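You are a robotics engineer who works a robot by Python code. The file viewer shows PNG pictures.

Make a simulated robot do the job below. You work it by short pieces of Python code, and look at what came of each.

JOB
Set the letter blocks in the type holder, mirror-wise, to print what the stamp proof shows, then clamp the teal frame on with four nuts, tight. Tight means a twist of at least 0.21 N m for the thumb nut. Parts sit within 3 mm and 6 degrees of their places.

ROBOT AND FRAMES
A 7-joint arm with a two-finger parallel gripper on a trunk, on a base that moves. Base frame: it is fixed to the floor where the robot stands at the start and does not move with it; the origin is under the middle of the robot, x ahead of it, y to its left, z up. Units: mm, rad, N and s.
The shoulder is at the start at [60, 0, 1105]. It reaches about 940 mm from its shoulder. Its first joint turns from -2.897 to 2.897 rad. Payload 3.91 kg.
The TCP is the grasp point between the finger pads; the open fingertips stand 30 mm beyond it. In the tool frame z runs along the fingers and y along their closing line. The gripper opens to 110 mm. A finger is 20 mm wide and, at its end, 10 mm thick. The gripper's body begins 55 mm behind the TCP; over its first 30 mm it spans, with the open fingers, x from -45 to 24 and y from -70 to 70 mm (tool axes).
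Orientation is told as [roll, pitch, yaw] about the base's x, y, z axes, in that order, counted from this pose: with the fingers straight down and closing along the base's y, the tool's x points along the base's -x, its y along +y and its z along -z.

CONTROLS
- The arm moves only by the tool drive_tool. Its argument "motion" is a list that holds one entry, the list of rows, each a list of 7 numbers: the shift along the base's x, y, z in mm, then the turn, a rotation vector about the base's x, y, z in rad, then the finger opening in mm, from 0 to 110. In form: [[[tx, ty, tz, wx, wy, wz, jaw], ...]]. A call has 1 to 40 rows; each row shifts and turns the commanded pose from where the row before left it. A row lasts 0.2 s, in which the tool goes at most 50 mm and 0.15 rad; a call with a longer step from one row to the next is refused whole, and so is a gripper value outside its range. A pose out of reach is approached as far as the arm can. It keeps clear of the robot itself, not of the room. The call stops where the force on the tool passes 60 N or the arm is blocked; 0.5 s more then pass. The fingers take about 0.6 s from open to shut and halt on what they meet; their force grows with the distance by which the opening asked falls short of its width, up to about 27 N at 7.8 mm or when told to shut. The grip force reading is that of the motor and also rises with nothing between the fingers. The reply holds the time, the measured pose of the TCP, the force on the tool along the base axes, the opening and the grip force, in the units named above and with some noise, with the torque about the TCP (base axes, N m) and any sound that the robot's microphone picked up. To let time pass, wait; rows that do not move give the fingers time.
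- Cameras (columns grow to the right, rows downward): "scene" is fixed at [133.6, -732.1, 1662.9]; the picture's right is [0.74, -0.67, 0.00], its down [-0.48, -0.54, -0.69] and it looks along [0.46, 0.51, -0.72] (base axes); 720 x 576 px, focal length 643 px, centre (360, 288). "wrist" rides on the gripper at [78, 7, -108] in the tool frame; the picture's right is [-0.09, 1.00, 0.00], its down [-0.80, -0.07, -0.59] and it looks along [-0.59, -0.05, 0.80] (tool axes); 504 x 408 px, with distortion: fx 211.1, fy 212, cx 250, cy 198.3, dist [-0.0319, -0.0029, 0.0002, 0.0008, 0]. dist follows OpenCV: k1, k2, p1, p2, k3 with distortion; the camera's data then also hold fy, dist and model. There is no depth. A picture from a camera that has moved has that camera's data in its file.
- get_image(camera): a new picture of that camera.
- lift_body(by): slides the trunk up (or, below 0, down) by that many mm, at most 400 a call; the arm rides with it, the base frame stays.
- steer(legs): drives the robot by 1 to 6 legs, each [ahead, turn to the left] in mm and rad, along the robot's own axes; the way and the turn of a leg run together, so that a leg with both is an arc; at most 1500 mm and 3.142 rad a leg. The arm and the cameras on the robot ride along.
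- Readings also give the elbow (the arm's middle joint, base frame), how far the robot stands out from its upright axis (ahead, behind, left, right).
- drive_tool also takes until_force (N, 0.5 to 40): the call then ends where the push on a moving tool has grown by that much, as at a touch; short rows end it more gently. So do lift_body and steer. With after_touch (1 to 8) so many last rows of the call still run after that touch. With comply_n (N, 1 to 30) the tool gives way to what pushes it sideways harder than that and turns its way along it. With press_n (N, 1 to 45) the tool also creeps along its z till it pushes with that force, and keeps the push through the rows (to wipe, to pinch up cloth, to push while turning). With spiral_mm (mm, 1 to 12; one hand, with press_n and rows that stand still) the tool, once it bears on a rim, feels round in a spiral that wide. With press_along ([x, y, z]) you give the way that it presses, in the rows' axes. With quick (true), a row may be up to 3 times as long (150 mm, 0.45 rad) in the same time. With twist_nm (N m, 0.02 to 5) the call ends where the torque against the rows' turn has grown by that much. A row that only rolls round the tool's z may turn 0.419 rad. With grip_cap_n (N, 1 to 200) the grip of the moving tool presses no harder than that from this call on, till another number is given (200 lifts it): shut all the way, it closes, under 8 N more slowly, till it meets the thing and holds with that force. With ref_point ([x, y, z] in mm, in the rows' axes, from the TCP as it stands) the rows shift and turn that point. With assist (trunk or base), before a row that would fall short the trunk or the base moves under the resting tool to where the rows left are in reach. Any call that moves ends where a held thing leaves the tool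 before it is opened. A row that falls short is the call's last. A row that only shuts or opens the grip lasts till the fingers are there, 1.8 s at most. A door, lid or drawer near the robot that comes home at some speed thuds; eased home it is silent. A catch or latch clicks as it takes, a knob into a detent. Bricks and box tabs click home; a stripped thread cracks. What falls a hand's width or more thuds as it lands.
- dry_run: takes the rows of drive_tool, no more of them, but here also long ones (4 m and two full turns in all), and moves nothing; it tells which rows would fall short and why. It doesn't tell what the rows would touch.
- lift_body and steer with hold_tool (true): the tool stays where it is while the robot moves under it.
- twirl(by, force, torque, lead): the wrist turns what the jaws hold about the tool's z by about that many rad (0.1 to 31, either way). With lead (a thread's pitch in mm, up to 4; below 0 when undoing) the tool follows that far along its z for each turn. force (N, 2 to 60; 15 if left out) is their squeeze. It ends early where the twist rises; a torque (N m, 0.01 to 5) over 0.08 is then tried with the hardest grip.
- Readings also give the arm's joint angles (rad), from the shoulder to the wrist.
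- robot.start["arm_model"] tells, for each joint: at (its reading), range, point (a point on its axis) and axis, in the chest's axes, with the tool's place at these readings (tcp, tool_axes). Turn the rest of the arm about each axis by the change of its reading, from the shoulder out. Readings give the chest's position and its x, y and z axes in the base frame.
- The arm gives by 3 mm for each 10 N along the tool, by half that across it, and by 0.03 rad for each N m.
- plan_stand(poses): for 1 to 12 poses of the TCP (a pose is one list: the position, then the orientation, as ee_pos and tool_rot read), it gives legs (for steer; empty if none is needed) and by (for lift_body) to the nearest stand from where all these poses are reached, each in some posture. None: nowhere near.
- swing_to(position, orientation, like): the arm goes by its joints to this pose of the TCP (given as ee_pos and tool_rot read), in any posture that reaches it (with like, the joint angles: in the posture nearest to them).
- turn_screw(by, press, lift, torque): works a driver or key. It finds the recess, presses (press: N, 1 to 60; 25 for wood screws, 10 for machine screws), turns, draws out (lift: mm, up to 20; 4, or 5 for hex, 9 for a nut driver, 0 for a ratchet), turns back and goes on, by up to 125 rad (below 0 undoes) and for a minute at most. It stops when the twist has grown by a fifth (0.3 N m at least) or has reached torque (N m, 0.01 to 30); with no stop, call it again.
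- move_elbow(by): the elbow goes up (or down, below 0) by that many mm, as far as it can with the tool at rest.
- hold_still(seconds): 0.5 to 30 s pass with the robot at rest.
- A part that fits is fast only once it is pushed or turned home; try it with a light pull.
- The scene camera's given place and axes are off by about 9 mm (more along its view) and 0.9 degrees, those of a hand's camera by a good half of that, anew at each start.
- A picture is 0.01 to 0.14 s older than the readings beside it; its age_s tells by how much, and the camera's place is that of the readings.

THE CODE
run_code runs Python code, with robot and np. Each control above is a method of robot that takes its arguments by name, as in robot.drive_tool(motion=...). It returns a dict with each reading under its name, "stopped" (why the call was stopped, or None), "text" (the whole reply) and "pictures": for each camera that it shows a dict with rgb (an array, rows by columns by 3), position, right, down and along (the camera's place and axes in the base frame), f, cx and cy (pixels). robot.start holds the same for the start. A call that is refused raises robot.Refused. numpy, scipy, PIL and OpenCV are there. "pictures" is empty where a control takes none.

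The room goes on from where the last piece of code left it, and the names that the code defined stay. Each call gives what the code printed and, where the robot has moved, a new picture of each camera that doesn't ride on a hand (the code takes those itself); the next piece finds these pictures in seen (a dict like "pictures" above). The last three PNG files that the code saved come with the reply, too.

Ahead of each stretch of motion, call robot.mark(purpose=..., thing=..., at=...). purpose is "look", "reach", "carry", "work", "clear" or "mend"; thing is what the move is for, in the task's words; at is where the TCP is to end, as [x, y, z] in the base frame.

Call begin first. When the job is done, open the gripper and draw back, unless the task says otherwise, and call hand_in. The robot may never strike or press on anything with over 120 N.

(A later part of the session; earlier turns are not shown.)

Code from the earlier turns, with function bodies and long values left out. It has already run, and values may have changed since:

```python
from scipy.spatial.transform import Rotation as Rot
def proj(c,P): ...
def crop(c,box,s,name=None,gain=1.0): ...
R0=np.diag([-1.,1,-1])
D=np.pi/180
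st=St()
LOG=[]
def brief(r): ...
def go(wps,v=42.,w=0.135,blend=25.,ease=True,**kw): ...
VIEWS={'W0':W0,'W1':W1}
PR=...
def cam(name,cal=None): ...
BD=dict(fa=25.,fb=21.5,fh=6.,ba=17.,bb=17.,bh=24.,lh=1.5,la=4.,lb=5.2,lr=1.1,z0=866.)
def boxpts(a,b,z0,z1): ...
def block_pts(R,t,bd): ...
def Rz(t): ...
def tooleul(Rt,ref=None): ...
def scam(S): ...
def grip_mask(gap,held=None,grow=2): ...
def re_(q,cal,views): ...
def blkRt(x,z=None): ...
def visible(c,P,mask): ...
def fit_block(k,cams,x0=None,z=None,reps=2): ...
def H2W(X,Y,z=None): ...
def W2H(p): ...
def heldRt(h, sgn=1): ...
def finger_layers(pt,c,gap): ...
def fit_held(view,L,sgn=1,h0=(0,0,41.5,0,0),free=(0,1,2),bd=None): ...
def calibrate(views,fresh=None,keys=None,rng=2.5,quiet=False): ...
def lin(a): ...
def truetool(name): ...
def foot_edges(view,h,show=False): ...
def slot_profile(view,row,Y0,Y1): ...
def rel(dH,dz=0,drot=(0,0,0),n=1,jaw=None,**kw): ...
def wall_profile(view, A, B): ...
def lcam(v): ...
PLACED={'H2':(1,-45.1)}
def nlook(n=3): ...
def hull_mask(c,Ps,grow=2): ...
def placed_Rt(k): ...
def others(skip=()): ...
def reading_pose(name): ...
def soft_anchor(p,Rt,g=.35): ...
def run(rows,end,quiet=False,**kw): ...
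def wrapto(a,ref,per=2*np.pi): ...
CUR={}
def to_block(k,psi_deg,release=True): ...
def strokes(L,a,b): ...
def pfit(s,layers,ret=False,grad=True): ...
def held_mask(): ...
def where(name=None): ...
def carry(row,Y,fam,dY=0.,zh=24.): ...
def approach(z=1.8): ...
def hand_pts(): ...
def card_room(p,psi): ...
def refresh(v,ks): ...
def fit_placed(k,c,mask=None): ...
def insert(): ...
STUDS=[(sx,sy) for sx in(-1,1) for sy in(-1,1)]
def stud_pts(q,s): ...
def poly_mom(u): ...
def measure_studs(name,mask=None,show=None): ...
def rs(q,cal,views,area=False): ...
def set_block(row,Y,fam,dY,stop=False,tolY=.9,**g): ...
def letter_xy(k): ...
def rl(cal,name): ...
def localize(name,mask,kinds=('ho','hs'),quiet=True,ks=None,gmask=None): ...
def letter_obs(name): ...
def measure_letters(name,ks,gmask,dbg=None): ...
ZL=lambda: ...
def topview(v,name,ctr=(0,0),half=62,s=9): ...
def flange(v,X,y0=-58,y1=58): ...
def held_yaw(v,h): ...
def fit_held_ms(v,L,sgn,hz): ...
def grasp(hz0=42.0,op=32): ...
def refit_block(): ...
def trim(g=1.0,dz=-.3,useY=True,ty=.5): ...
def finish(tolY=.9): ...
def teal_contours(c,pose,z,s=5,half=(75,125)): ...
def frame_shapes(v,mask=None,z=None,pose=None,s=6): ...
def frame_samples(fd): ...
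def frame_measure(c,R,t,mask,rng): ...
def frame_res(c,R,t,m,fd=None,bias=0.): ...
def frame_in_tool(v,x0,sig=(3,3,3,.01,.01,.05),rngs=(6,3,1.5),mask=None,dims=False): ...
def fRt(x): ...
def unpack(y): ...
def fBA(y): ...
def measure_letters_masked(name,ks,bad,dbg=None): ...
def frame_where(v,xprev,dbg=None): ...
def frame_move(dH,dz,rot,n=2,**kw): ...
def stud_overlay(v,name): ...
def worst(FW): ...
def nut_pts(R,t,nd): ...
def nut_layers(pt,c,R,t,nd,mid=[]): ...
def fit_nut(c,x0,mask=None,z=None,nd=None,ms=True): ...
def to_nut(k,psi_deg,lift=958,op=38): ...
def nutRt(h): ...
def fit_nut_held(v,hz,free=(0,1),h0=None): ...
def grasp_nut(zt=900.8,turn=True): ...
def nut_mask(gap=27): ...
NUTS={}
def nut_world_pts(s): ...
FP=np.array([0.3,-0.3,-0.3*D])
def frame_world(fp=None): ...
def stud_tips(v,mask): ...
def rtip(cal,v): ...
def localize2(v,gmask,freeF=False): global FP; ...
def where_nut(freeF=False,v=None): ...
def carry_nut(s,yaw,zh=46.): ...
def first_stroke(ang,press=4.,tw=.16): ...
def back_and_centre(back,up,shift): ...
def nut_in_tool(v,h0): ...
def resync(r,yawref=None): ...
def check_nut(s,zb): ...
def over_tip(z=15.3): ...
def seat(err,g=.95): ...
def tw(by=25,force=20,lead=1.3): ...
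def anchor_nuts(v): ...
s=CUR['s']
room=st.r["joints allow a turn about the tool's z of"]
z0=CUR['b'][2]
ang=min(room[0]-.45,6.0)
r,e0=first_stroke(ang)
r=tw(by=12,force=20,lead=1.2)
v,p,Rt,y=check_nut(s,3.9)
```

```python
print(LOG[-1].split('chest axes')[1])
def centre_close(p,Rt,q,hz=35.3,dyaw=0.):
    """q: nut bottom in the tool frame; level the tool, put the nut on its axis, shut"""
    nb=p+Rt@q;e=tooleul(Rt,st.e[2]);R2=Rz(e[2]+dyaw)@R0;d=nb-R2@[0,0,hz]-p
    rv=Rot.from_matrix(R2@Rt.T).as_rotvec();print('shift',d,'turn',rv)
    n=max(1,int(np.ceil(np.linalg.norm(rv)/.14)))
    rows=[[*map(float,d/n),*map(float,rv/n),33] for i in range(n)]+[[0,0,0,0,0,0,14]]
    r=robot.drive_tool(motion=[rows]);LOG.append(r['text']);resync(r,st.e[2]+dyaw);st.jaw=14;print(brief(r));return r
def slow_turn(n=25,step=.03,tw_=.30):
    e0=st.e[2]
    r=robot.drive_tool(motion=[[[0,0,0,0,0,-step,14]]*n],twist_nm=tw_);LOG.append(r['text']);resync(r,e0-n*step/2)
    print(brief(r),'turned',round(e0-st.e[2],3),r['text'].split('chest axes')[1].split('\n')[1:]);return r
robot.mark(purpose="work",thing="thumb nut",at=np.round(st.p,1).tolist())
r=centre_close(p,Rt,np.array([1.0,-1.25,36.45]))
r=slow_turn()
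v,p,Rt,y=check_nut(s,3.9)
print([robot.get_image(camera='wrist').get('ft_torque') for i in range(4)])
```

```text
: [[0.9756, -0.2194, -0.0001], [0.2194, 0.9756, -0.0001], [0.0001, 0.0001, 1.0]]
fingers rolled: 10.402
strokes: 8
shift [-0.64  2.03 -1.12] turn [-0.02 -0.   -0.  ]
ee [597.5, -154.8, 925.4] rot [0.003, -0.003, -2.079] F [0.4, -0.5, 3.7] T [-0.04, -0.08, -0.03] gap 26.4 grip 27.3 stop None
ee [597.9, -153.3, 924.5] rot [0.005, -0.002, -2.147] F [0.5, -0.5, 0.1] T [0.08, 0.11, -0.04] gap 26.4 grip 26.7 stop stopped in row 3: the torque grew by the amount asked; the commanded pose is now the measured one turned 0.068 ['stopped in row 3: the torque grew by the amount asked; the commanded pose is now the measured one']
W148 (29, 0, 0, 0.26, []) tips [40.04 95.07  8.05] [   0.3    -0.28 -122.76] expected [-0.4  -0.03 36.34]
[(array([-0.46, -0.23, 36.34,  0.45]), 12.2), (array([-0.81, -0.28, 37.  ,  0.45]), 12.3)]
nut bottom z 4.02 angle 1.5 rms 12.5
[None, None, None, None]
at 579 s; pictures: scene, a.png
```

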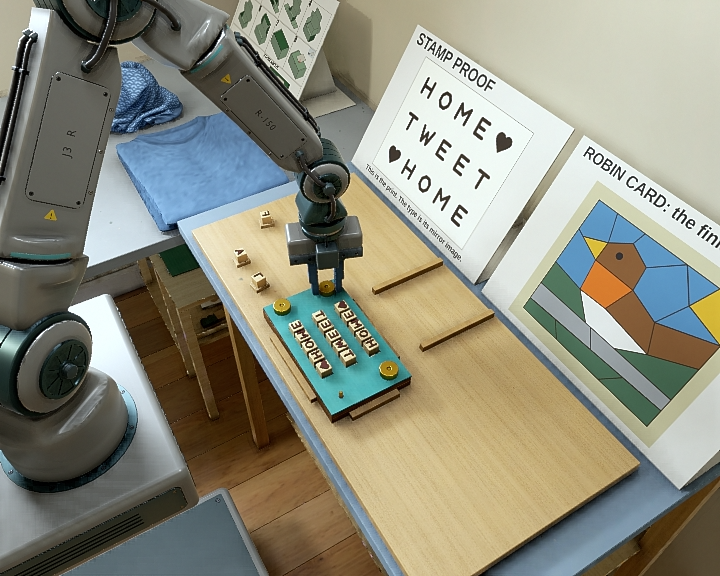

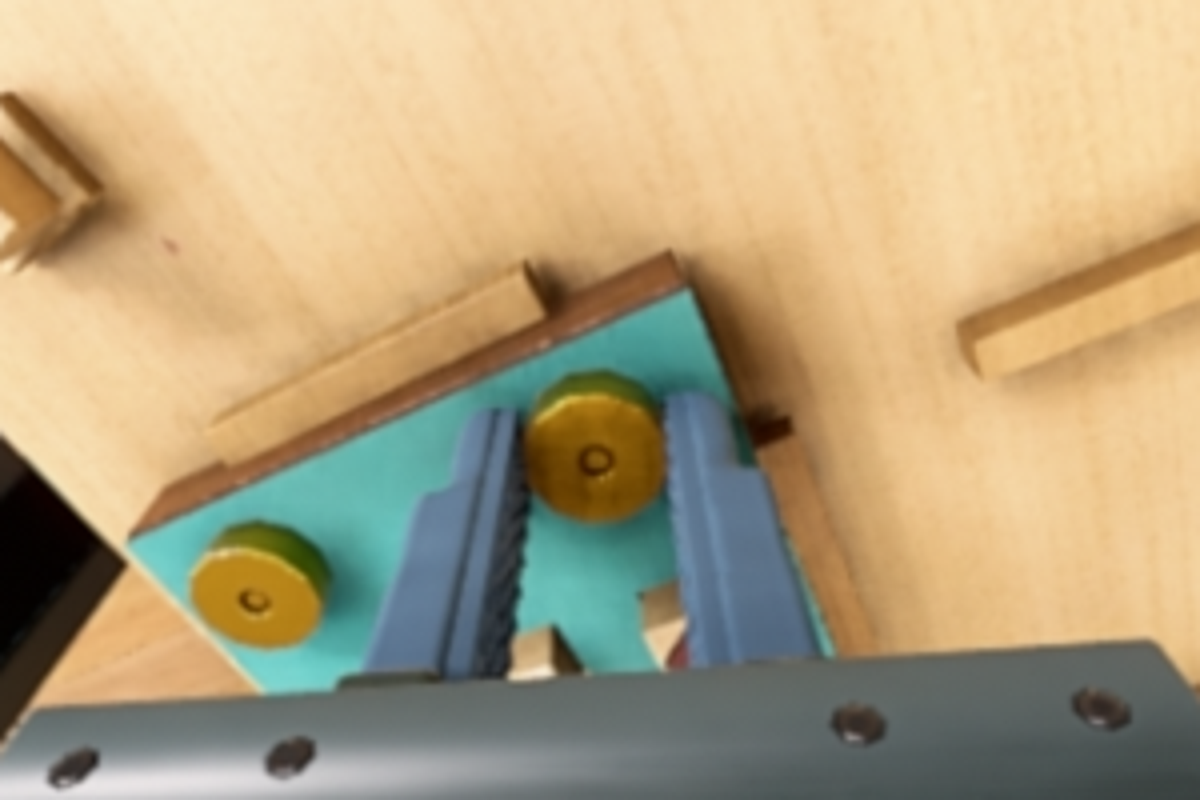

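```python
e0=st.e[2]
r=robot.drive_tool(motion=[[[0,0,0,0,0,-.02,14]]*2],twist_nm=.45);LOG.append(r['text']);resync(r,e0)
print(brief(r),'turned',round(e0-st.e[2],3),r['text'].split('chest axes')[1].split('\n')[1:])
v,p,Rt,y=check_nut(s,3.9)
```

```text
ee [598.0, -153.0, 924.5] rot [0.003, -0.003, -2.169] F [-0.2, -1.6, -0.3] T [-0.02, -0.02, 0.4] gap 26.6 grip 27.3 stop None turned 0.022 []
W149 (27, 0, 0, 0.34, []) tips [40.13 95.17  7.86] [   0.24   -0.32 -123.97] expected [-0.52 -0.07 36.17]
[(array([-0.6 , -0.22, 36.17,  0.45]), 11.9), (array([-1.01, -0.26, 36.92,  0.45]), 11.9)]
nut bottom z 4.02 angle 1.1 rms 11.8
at 580 s; pictures: scene, a.png
```

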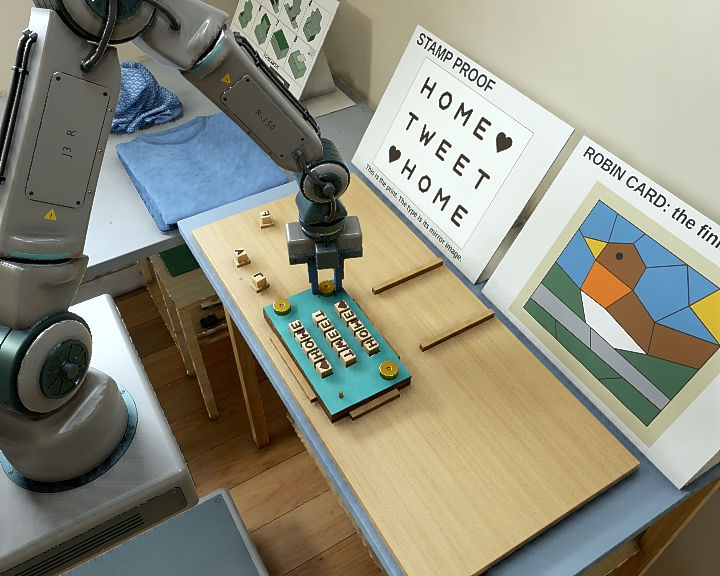

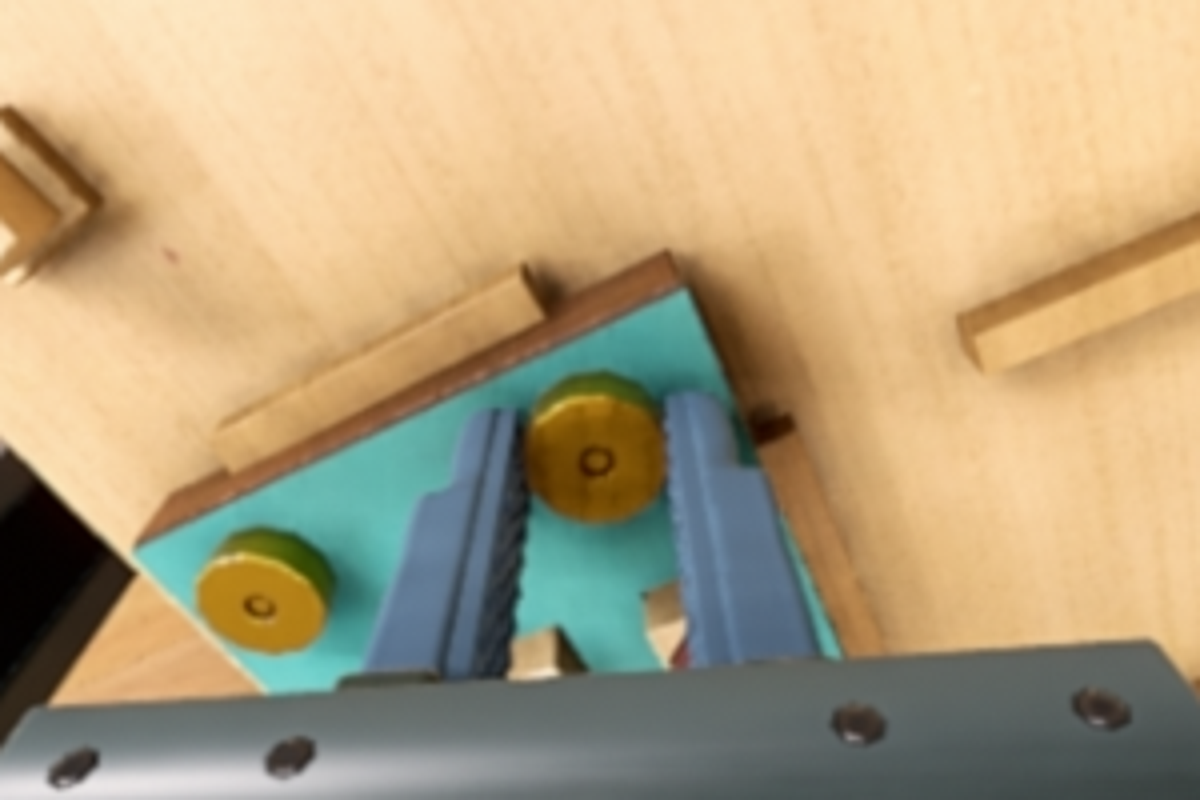

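```python
NUTS[(1,1)]=3.9
robot.mark(purpose="clear",thing="thumb nut",at=np.round(st.p,1).tolist())
st.e[2]-=.018
r=run([[0,0,0,0,0,0,38]],np.r_[st.p,st.e]);assert r['finger_gap']>34
v=to_nut('C',-33,lift=953)
q=CUR['ppre'];Rt=reading_pose(v)[1];print('nut in tool',Rt.T@(np.r_[CUR['x'][:2],BD['z0']]-q),CUR['epre']/D)
crop(VIEWS[v],(100,40,400,260),4,'/tmp/a.png')
```

```text
ee [598.1, -152.9, 924.4] rot [0.003, -0.003, -2.179] F [-0.1, 0.6, -0.7] T [-0.01, -0.02, 0.01] gap 38.7 grip 0.0 stop None
  ee [769.9, 57.2, 921.1] rot [-0.006, 0.003, -0.576] F [0.2, 1.2, -0.2] T [-0.05, -0.02, -0.01] gap 38.7 grip 0.0 stop None
C W150 fit [771.02  57.09] moved [1.19 0.01] 2.9 rms 8.3 psi -33.6 True
nut in tool [-0.61  0.55 56.06] [ -0.27   0.15 -32.81]
at 584 s; pictures: scene, a.png
```

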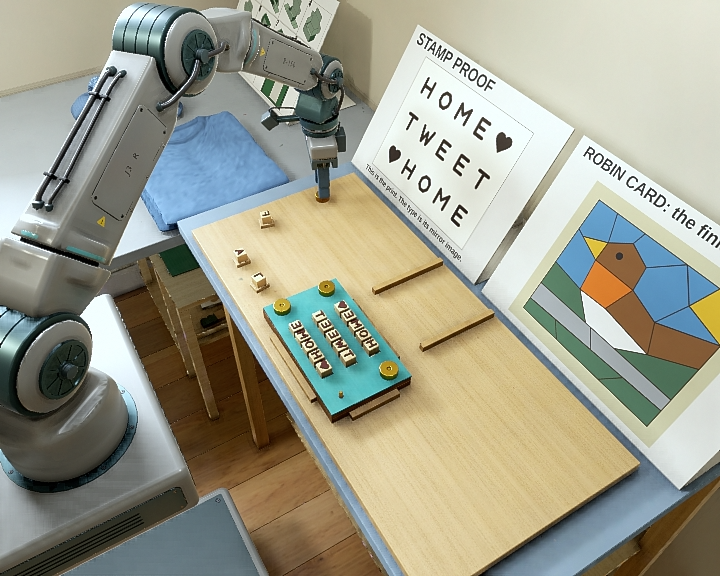

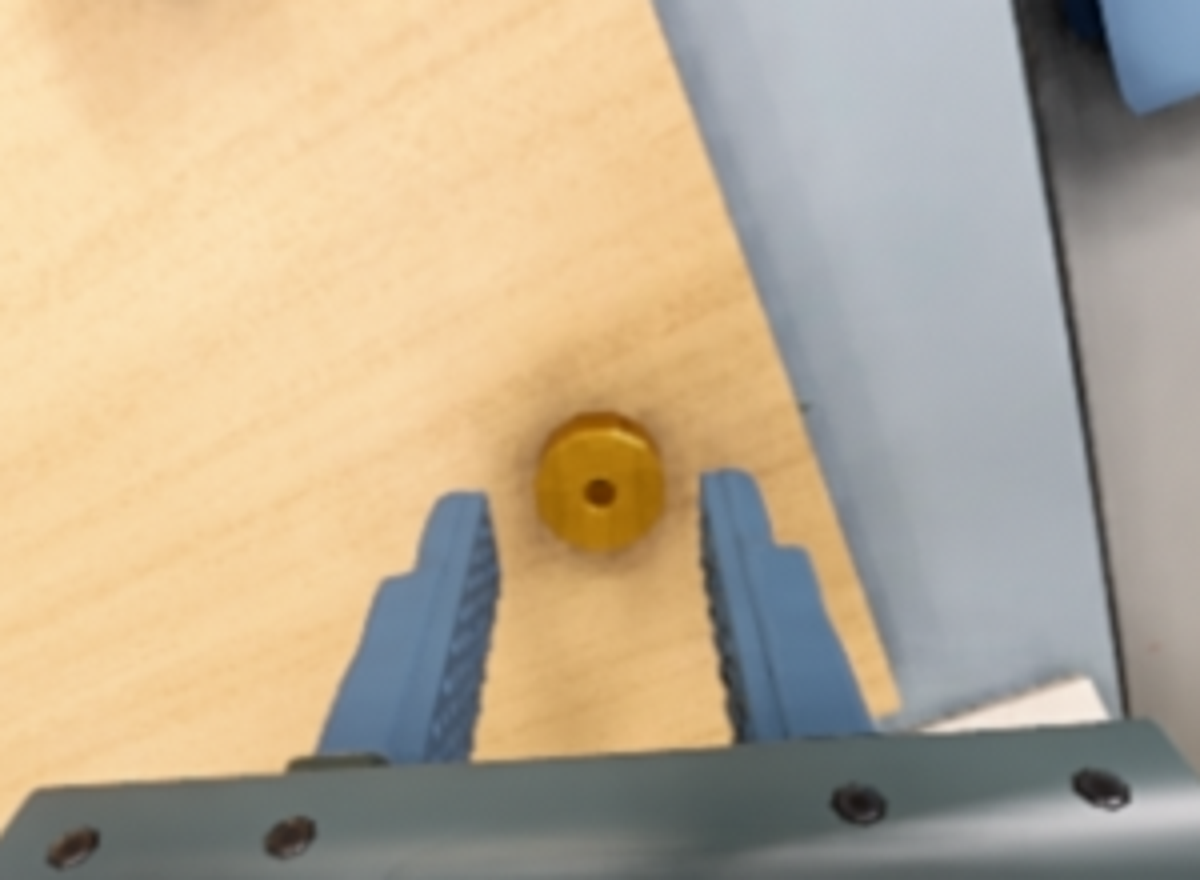

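```python
grasp_nut(zt=901.2)
o=nut_in_tool(CUR['gv'],np.r_[CUR['h'][:3],0.]);print(o)
crop(VIEWS[CUR['gv']],(170,100,330,230),5,'/tmp/b.png')
assert abs(CUR['h'][0])<2.5 and o[0][1]<20 and st.r['finger_gap']>25
print('type top',max((block_pts(*placed_Rt(k),BD)[:,2].max() for k in PLACED)))
s=(-1,-1);yaw=77.75*D;zh=46.
CUR['s']=s;Rt=Rz(yaw)@R0;tgt=H2W(s[0]*PR['ux'],s[1]*PR['uy'],PR['hz']+zh)-Rt@CUR['h'][:3]
robot.mark(purpose="carry",thing="thumb nut",at=(tgt-[0,0,zh-8.5]).round(1).tolist())
r=go([((*st.p[:2],962),st.e,16),((*tgt[:2],tgt[2]+8),yaw,16),(tgt,yaw,16)],blend=30);assert r['stopped'] is None and r['finger_gap']>24
p,Rt=where_nut(True);soft_anchor(p,Rt);print(FP[:2],FP[2]/D)
print(nut_in_tool(CUR['v'],np.r_[CUR['h'][:3],0.]),anchor_nuts(CUR['v']))
crop(VIEWS[CUR['v']],(60,0,440,260),3,'/tmp/a.png')
```

```text
ee [769.0, 56.2, 902.4] rot [0.003, 0.002, -0.567] F [0.1, -0.1, -0.3] T [0.01, 0.02, 0.0] gap 38.7 grip 0.1 stop None
  ee [769.2, 56.5, 902.4] rot [0.005, 0.002, -0.567] F [0.2, -0.5, 0.5] T [0.02, 0.01, 0.01] gap 26.5 grip 26.6 stop None
 held [-0.19 -0.   36.01  0.  ] 11.9 z free [-1.42 -0.16 38.45  0.  ]
[(array([-0.19, -0.  , 36.01,  0.  ]), 11.9), (array([-1.49, -0.16, 38.6 , -0.02]), 11.8)]
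type top 903.5152699273681
  ee [479.7, -325.5, 966.8] rot [-0.001, -0.002, 1.355] F [-0.3, -0.5, -0.2] T [-0.01, 0.01, -0.02] gap 26.5 grip 27.1 stop None
  W152 (52, 0, 1, 0.62, []) nut bottom [ -38.1  -100.04   46.34] to go [-1.78  5.35] tool [-0.02 -0.16 77.61]
[ 0.16 -0.39] -0.6318411347932571
[(array([-0.81,  0.1 , 36.01,  0.  ]), 16.5), (array([-2.17, -0.09, 38.56,  0.01]), 15.9)] {(1, -1): (array([-1.24, -0.36]), 13.0)}
at 590 s; pictures: scene, b.png, a.png
```

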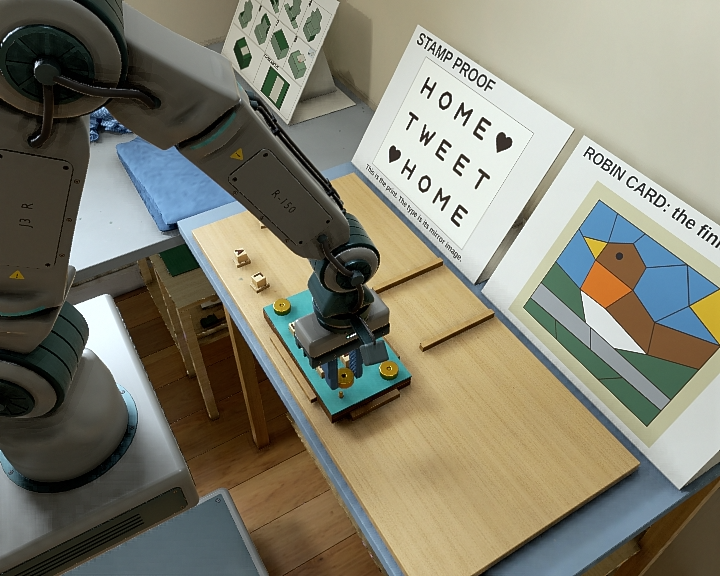

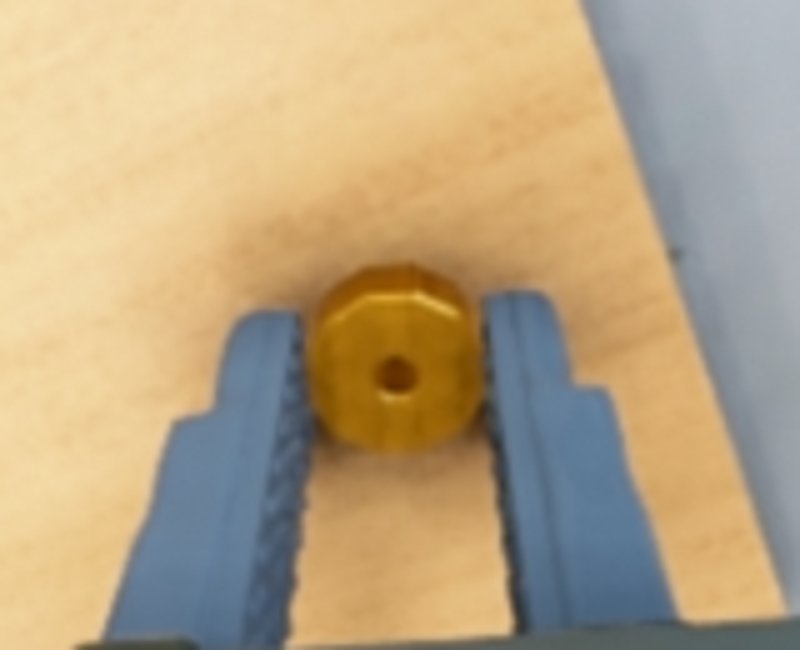

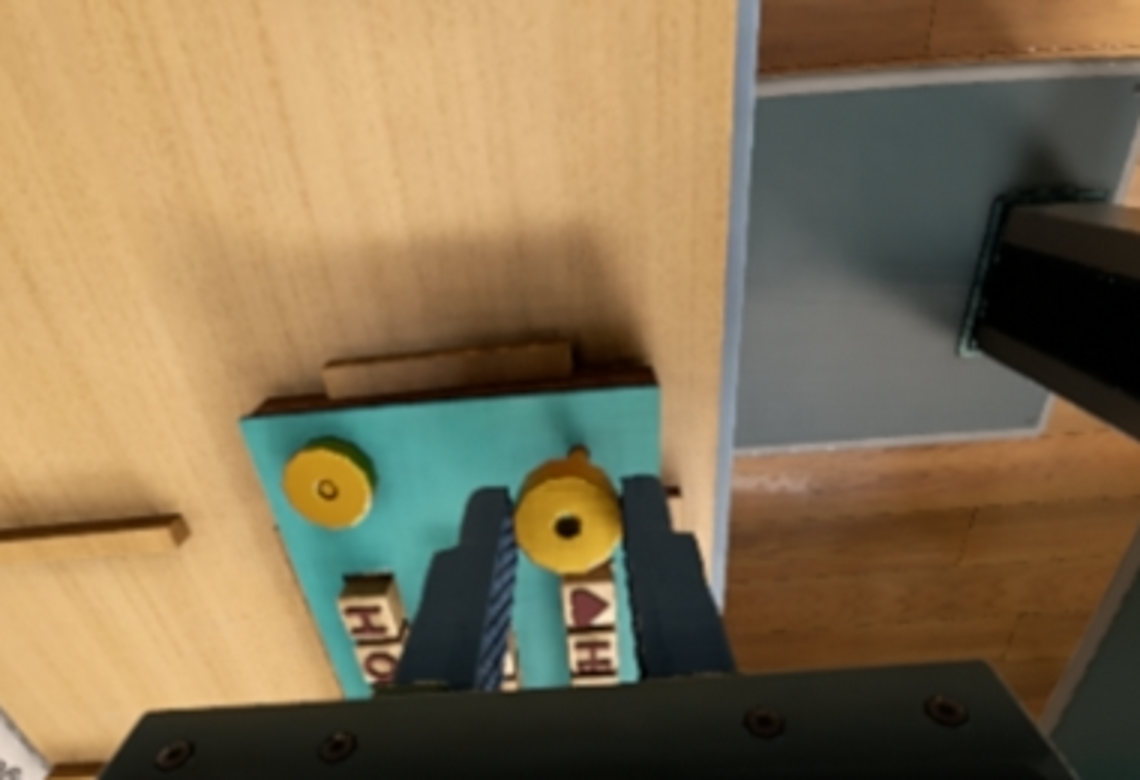

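```python
from PIL import ImageDraw
def overlay(v,box,sc,name):
    c=cam(v);im=crop(VIEWS[v],box,sc,gain=1.3);d=ImageDraw.Draw(im);t=np.linspace(0,2*np.pi,40)
    def circ(s_,rad,z,col):
        A=H2W(s_[0]*PR['ux'],s_[1]*PR['uy'],PR['hz']+z);u=proj(c,A+np.c_[rad*np.cos(t),rad*np.sin(t),0*t]);u=(u+.5-box[:2])*sc;d.line([tuple(x) for x in u],fill=col,width=1)
    for s_ in STUDS:
        if s_ in NUTS: circ(s_,13.7,14.95,'red');circ(s_,3.38,14.95,'red');circ(s_,13.7,3.9,'white')
        else: circ(s_,3,3.9,'red');circ(s_,3,12.5,'white')
    im.save(name)
overlay(CUR['v'],np.array((140,125,290,190)),10,'/tmp/a.png')
FP_keep=FP.copy()
FP=np.array([.45,-.3,-.15*D])
p,Rt=where_nut(False,CUR['v']);print(anchor_nuts(CUR['v']))
overlay(CUR['v'],np.array((140,125,290,190)),10,'/tmp/b.png')
```

```text
W152 (54, 0, 1, 0.73, []) nut bottom [-37.2  -99.97  46.09] to go [-2.68  5.28] tool [-0.11 -0.13 77.81]
{(1, -1): (array([-0.36, -0.09]), 13.0)}
at 590 s; pictures: a.png, b.png
```

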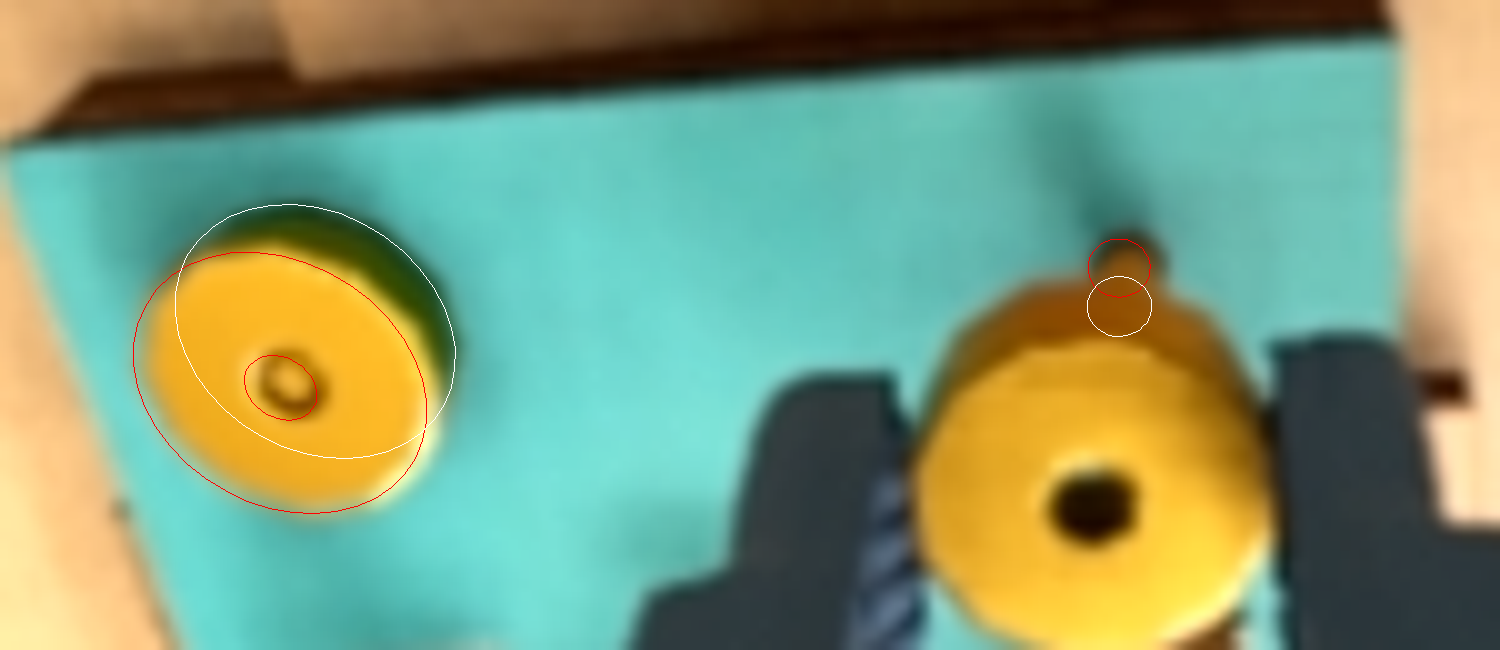

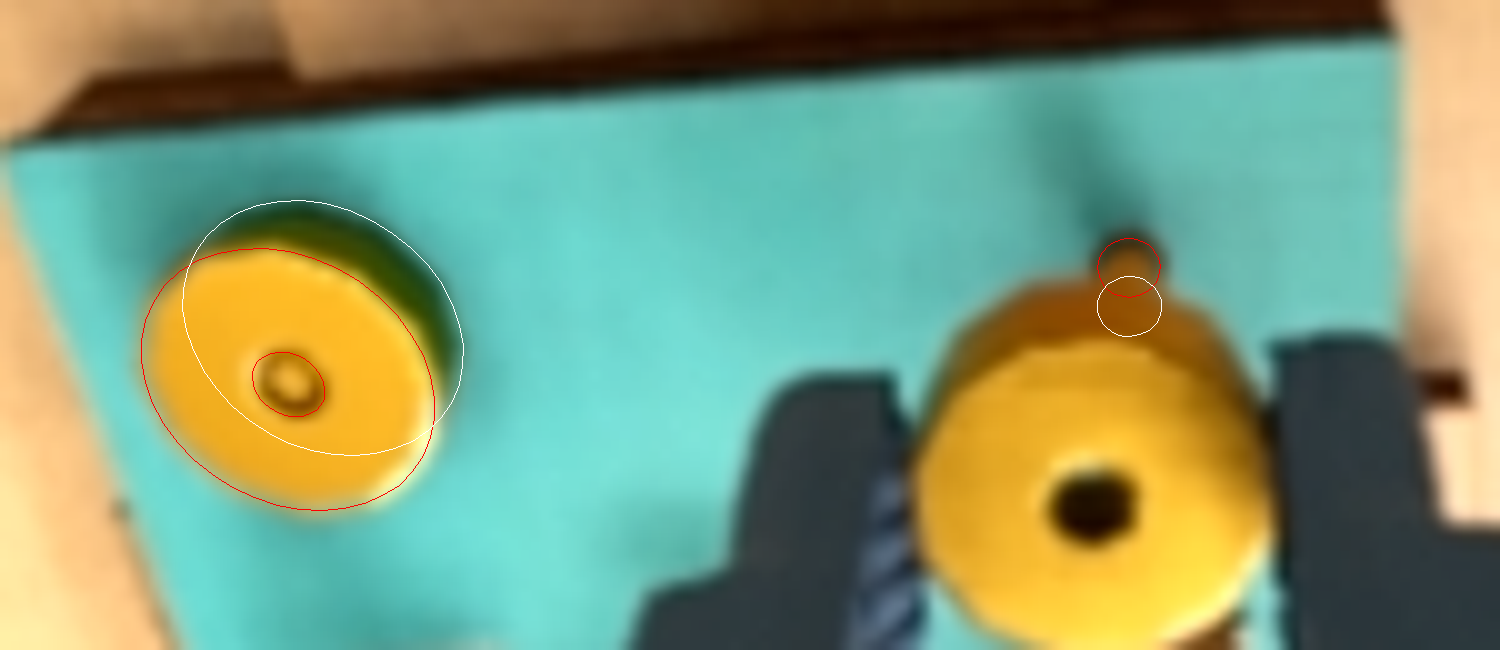

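```python
CUR['h']=np.array([-.4,.05,36.2,0.])
p,Rt=where_nut(False,CUR['v'])
tgt=st.p+Rz(PR['ht'])@np.r_[CUR['err']*.95,15.4-CUR['b'][2]]
mid=np.r_[tgt[:2],st.p[2]-16]
r=go([(mid,st.e,16),(tgt,st.e,16)],v=6,blend=5,until_force=5);assert r['stopped'] is None
p,Rt=where_nut(False)
print(nut_in_tool(CUR['v'],np.r_[CUR['h'][:3],0.]),anchor_nuts(CUR['v']))
overlay(CUR['v'],np.array((120,115,300,200)),8,'/tmp/a.png')
```

```text
W152 (54, 0, 1, 0.73, []) nut bottom [-37.26 -99.76  45.91] to go [-2.62  5.07] tool [-0.11 -0.13 77.81]
  ee [478.1, -319.6, 936.3] rot [0.002, -0.002, 1.362] F [0.3, -0.3, -0.9] T [-0.04, 0.05, 0.01] gap 26.5 grip 27.0 stop None
  W153 (40, 0, 0, 0.8, []) nut bottom [-39.62 -93.4   15.31] to go [-0.26 -1.29] tool [-0.02 -0.01 78.19]
[(array([-0.86,  0.07, 36.2 ,  0.01]), 13.0), (array([-1.58, -0.02, 37.53,  0.01]), 12.9)] {(1, -1): (array([-0.19,  0.04]), 13.8)}
at 592 s; pictures: scene, a.png
```

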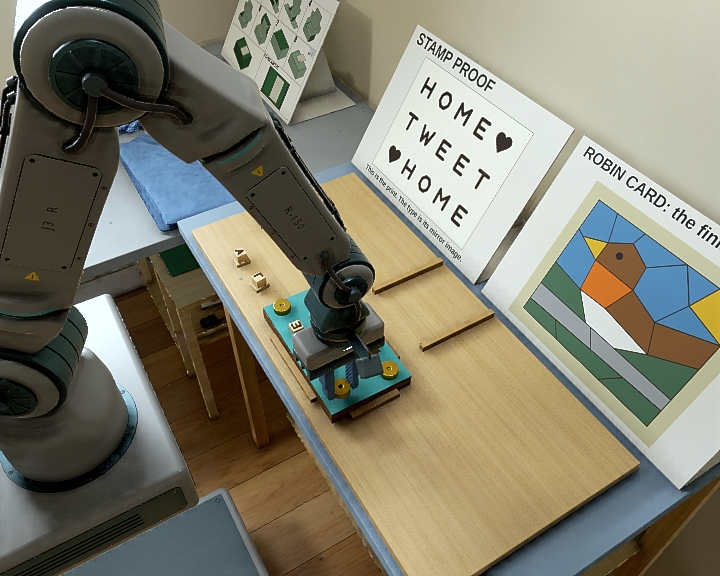

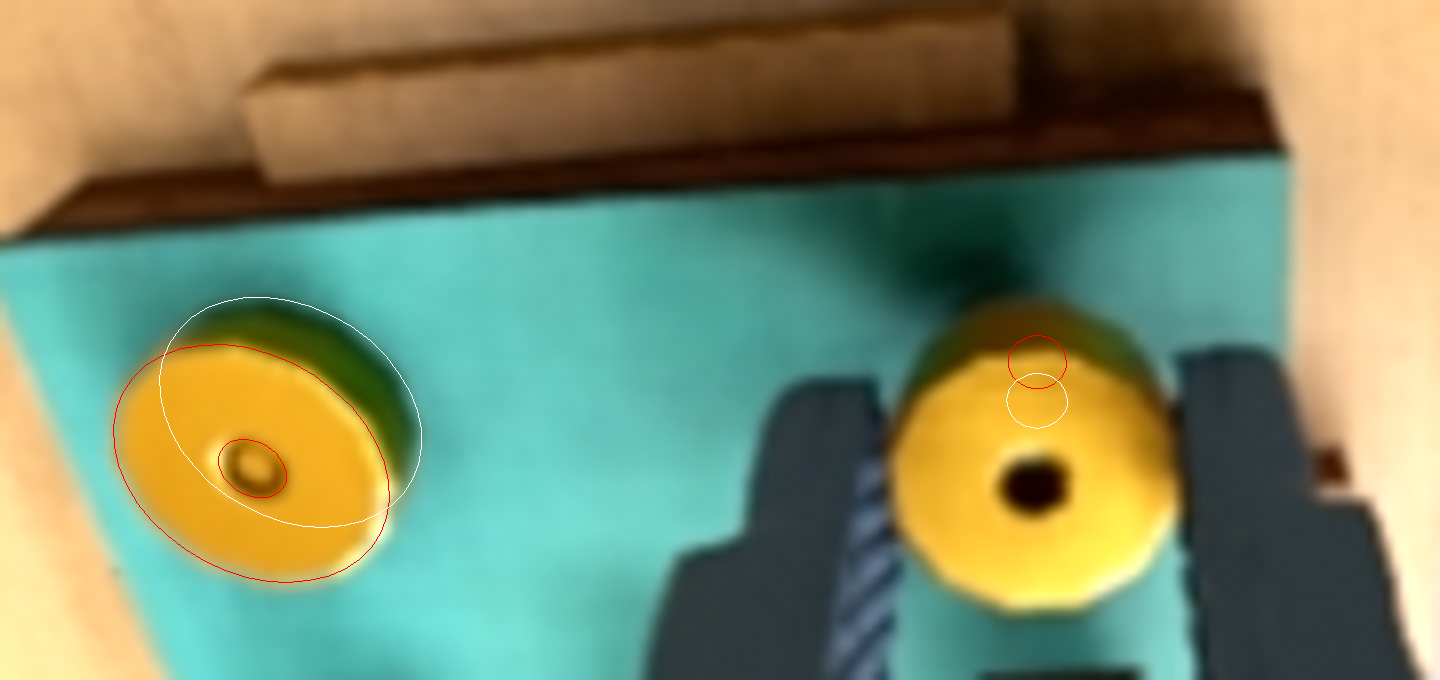

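```python
CUR['h']=np.array([-.7,.05,36.2,0.])
r=seat([-.35,-1.6],1.0)
```

```text
ee [477.5, -320.6, 929.3] rot [0.002, -0.002, 1.362] F [0.1, 0.3, 0.7] T [0.03, 0.0, -0.01] gap 26.5 grip 27.0 stop stopped in row 9: the force on the tool changed by as much as was asked; t
  W154 (35, 0, 0, 0.71, []) nut bottom [-40.29 -94.16   8.24] to go [ 0.41 -0.53] tool [ 0.07 -0.02 78.15]
[(array([-0.8 ,  0.1 , 36.2 ,  0.01]), 12.4), (array([-0.96,  0.1 , 36.48,  0.02]), 12.4)]
at 594 s; pictures: scene, a.png
```

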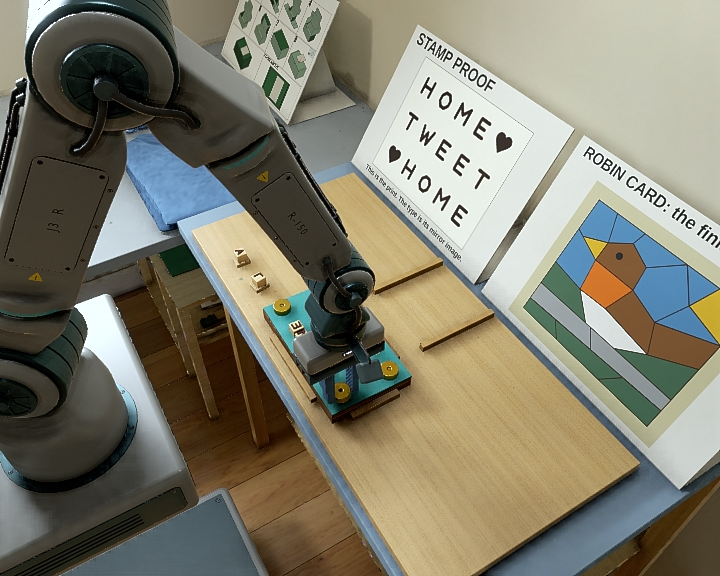

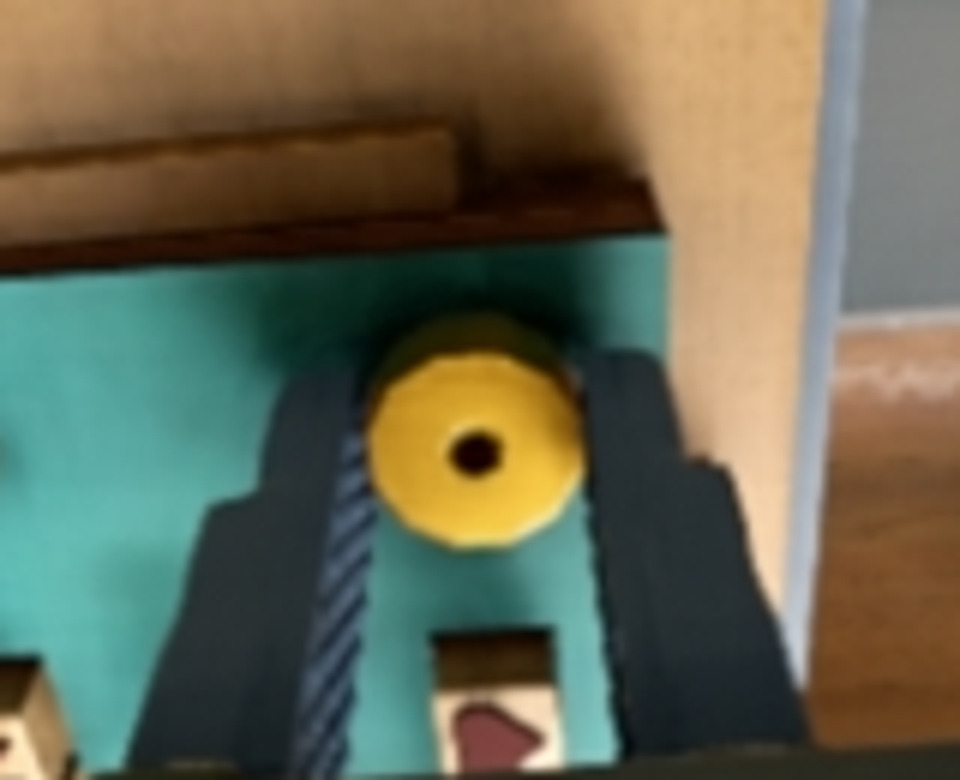

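```python
s=CUR['s'];room=st.r["joints allow a turn about the tool's z of"];print(room);z0=CUR['b'][2]
ang=min(room[0]-.45,6.0)
r,e0=first_stroke(ang);print(brief(r));resync(r,e0-ang)
p,Rt=where_nut()
assert r['stopped'] is None and z0-CUR['b'][2]>.3 and abs(r['ft_torque'][2])<.1
r=tw(lead=1.25)
v,p,Rt,y=check_nut(s,4.3)
```

```text
[5.934, -2.269]
ee [476.8, -320.4, 929.0] rot [0.001, -0.001, 2.153] F [-0.2, 1.8, 2.9] T [0.01, 0.06, 0.0] gap 26.5 grip 26.5 stop None
  W155 (78, 0, 7, 0.76, []) nut bottom [-40.51 -94.72   7.64] to go [0.63 0.03] tool [   0.06    0.16 -236.11]
ee [478.0, -321.0, 924.9] rot [-0.008, 0.007, 1.969] F [0.9, 0.5, -0.4] T [0.02, -0.01, 0.0] gap 41.6 grip 0.1 stop None | clock 660.6 rolled 19.024 strokes 7 [] strokes: 7
[  -0.46    0.4  -247.18] [-0.583, 0.66, -1.014, 2.363, 1.026, 0.653, 2.859]
W156 (68, 0, 3, 0.62, []) tips [-39.49 -95.51   6.82] [ -0.29   0.61 113.21] expected [-0.93 -0.14 34.71]
[(array([-1.25, -0.12, 34.71,  0.02]), 17.8), (array([-1.31, -0.13, 34.82,  0.02]), 17.8)]
nut bottom z 5.06 angle 22.2 rms 18.2
at 661 s; pictures: scene, a.png
```

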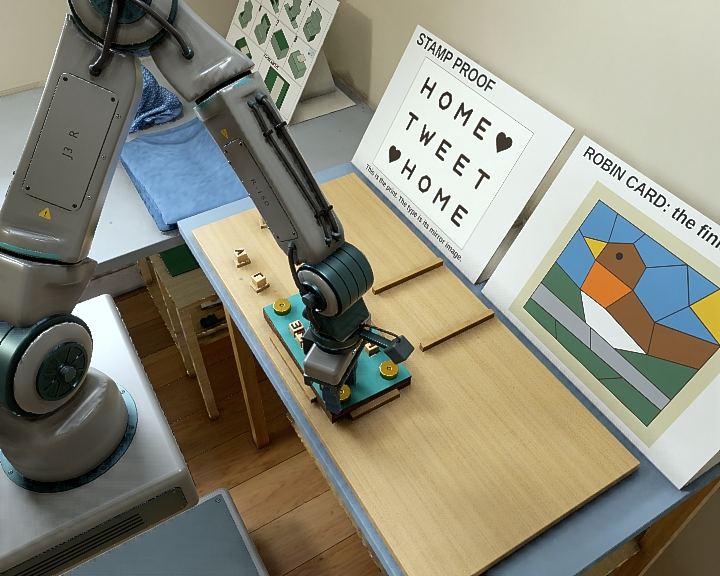

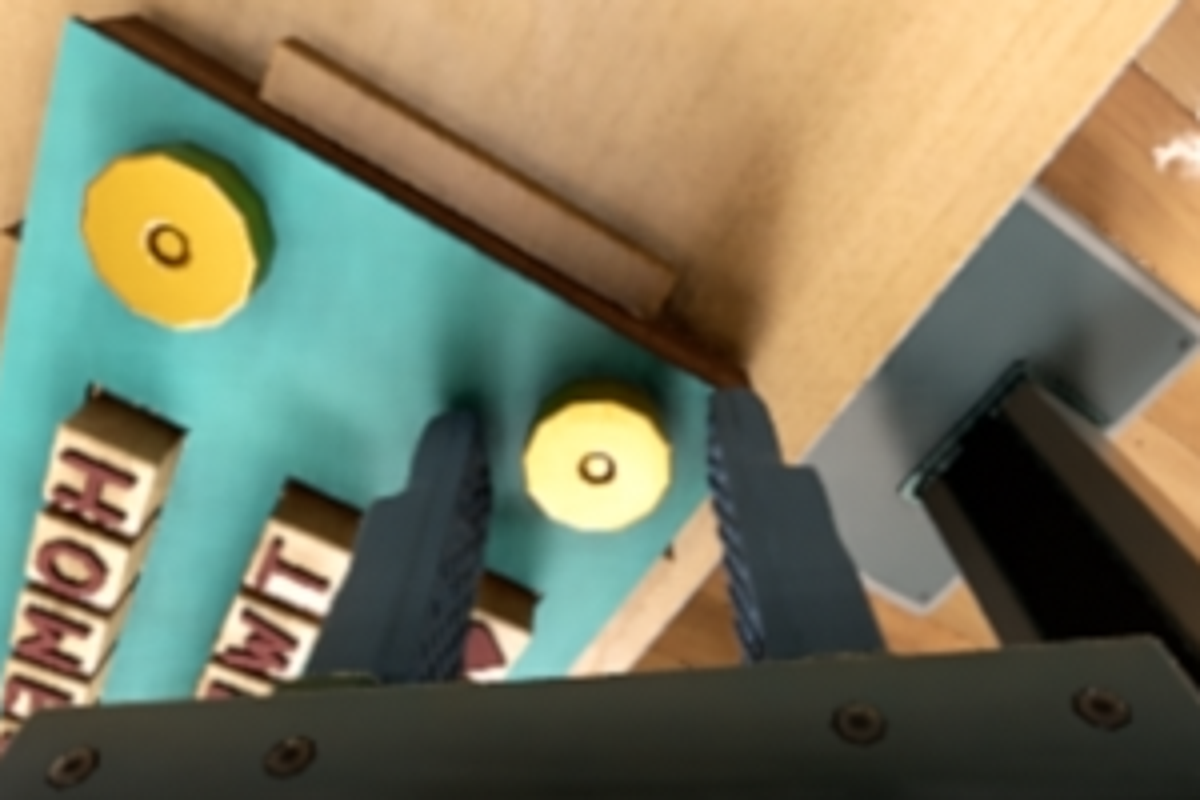

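```python
q=np.array([-1.1,-.13,34.7]);back=270*D
nb=p+Rt@q;e=tooleul(Rt,st.e[2]);R2=Rz(e[2])@R0;d=nb-R2@[0,0,35.0]-p
lev=Rot.from_matrix(R2@Rt.T).as_rotvec();print(d,lev)
rows=[[*map(float,d),*map(float,lev[:2]),.13,38]];rest=back-.13;n=int(np.ceil(rest/.41));rows+=[[0,0,0,0,0,rest/n,38]]*n
e0=st.e[2];r=robot.drive_tool(motion=[rows]);LOG.append(r['text']);resync(r,e0+back);st.jaw=38;print(brief(r),r["joints allow a turn about the tool's z of"])
v,p,Rt,y=check_nut(s,4.5)
```

```text
[-0.01  0.79  0.29] [ 0.01  0.01 -0.  ]
ee [474.9, -319.8, 923.8] rot [-0.004, -0.005, 0.406] F [0.4, -0.4, 0.2] T [-0.03, 0.0, 0.0] gap 37.8 grip 0.1 stop None [5.061, -3.142]
W157 (29, 0, 0, 0.59, []) tips [-41.72 -94.49   5.97] [-0.4  -0.36 23.51] expected [-1.37 -1.22 33.69]
[(array([-0.83, -1.13, 33.69, -0.  ]), 11.5), (array([-0.29, -1.08, 32.69, -0.  ]), 11.4)]
nut bottom z 3.41 angle 23.9 rms 11.8
at 664 s; pictures: scene, a.png
```

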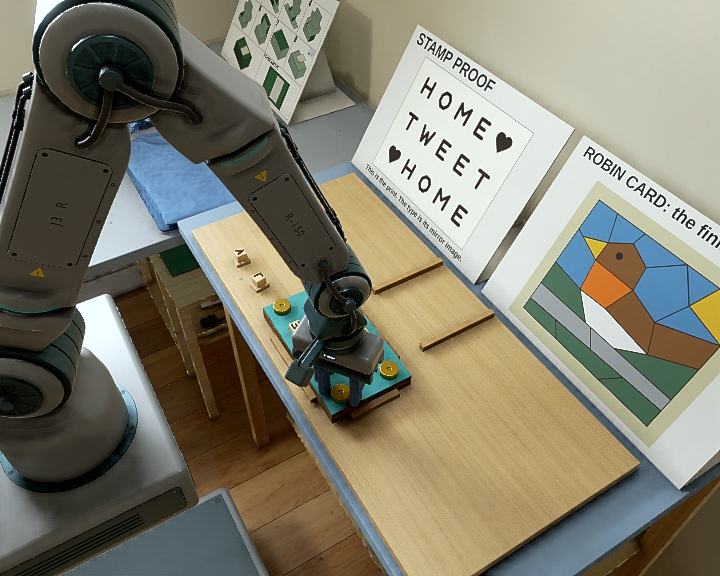

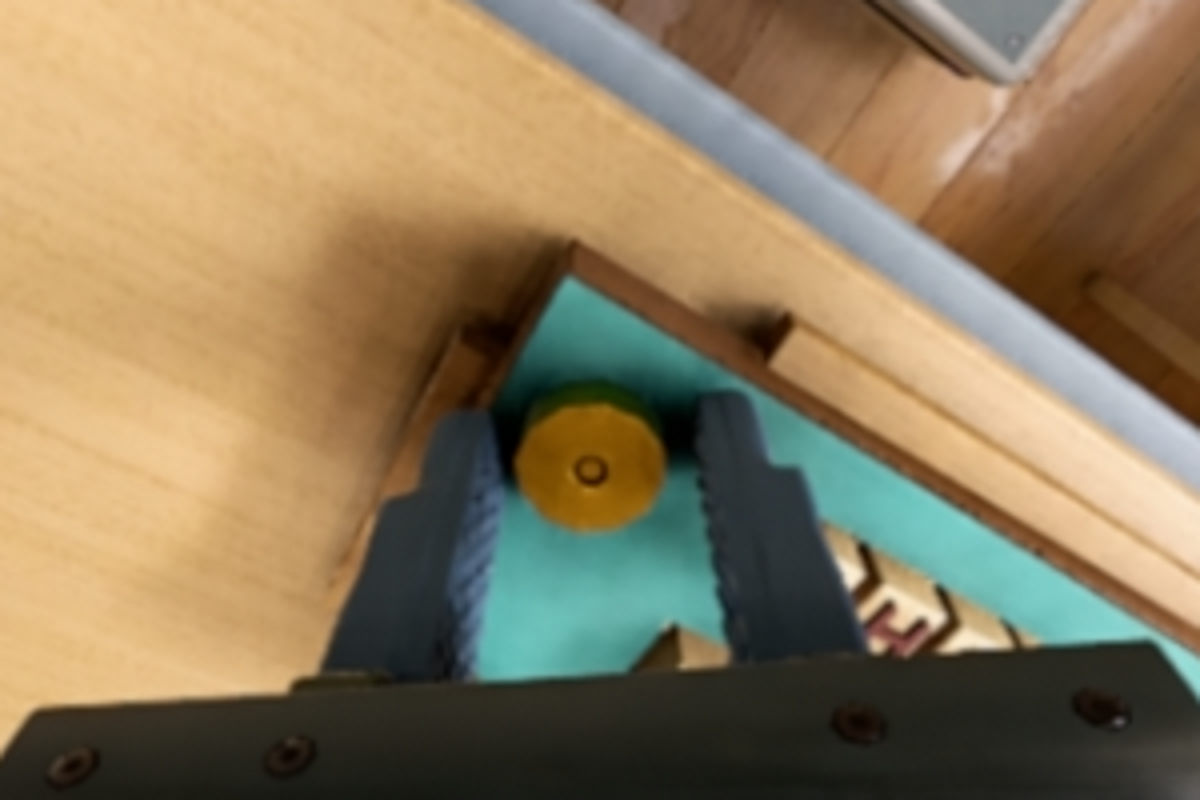

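```python
q=np.array([-.9,-1.15,33.8]);d=p+Rt@q-Rt@[0,0,34.8]-p;print(d)
r=robot.drive_tool(motion=[[[*map(float,d),0,0,0,32],[0,0,0,0,0,0,22.5]]]);LOG.append(r['text']);resync(r,st.e[2]);print(brief(r))
e0=st.e[2];n=25;step=.18
r=robot.drive_tool(motion=[[[0,0,-step/2/np.pi,0,0,-step,22.5]]*n],twist_nm=.11);LOG.append(r['text']);resync(r,e0-n*step/2);st.jaw=22.5
print(brief(r),'turned',round(e0-st.e[2],3),r['text'].split('chest axes')[1].split('\n')[1:])
v,p,Rt,y=check_nut(s,3.9)
```

```text
[ 1.28 -0.69  1.01]
ee [478.0, -319.9, 924.5] rot [-0.007, -0.007, 0.403] F [0.8, 0.4, 0.7] T [-0.1, 0.0, 0.0] gap 26.7 grip 13.1 stop None
ee [478.3, -320.1, 925.7] rot [0.0, -0.005, -0.238] F [-0.7, -1.5, 0.4] T [0.02, 0.06, -0.08] gap 26.8 grip 13.4 stop stopped in row 5: the torque grew by the amount asked; the commanded pose is now the measured one turned 0.641 ['stopped in row 5: the torque grew by the amount asked; the commanded pose is now the measured one']
W158 (57, 0, 7, 0.36, []) tips [-41.02 -94.25   7.43] [ -0.15  -0.33 -13.5 ] expected [-1.13 -0.4  35.73]
[(array([-1.22, -0.11, 35.73,  0.03]), 12.6), (array([-0.87, -0.06, 35.09,  0.04]), 12.6)]
nut bottom z 4.03 angle 17.4 rms 12.0
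at 666 s; pictures: scene, a.png
```

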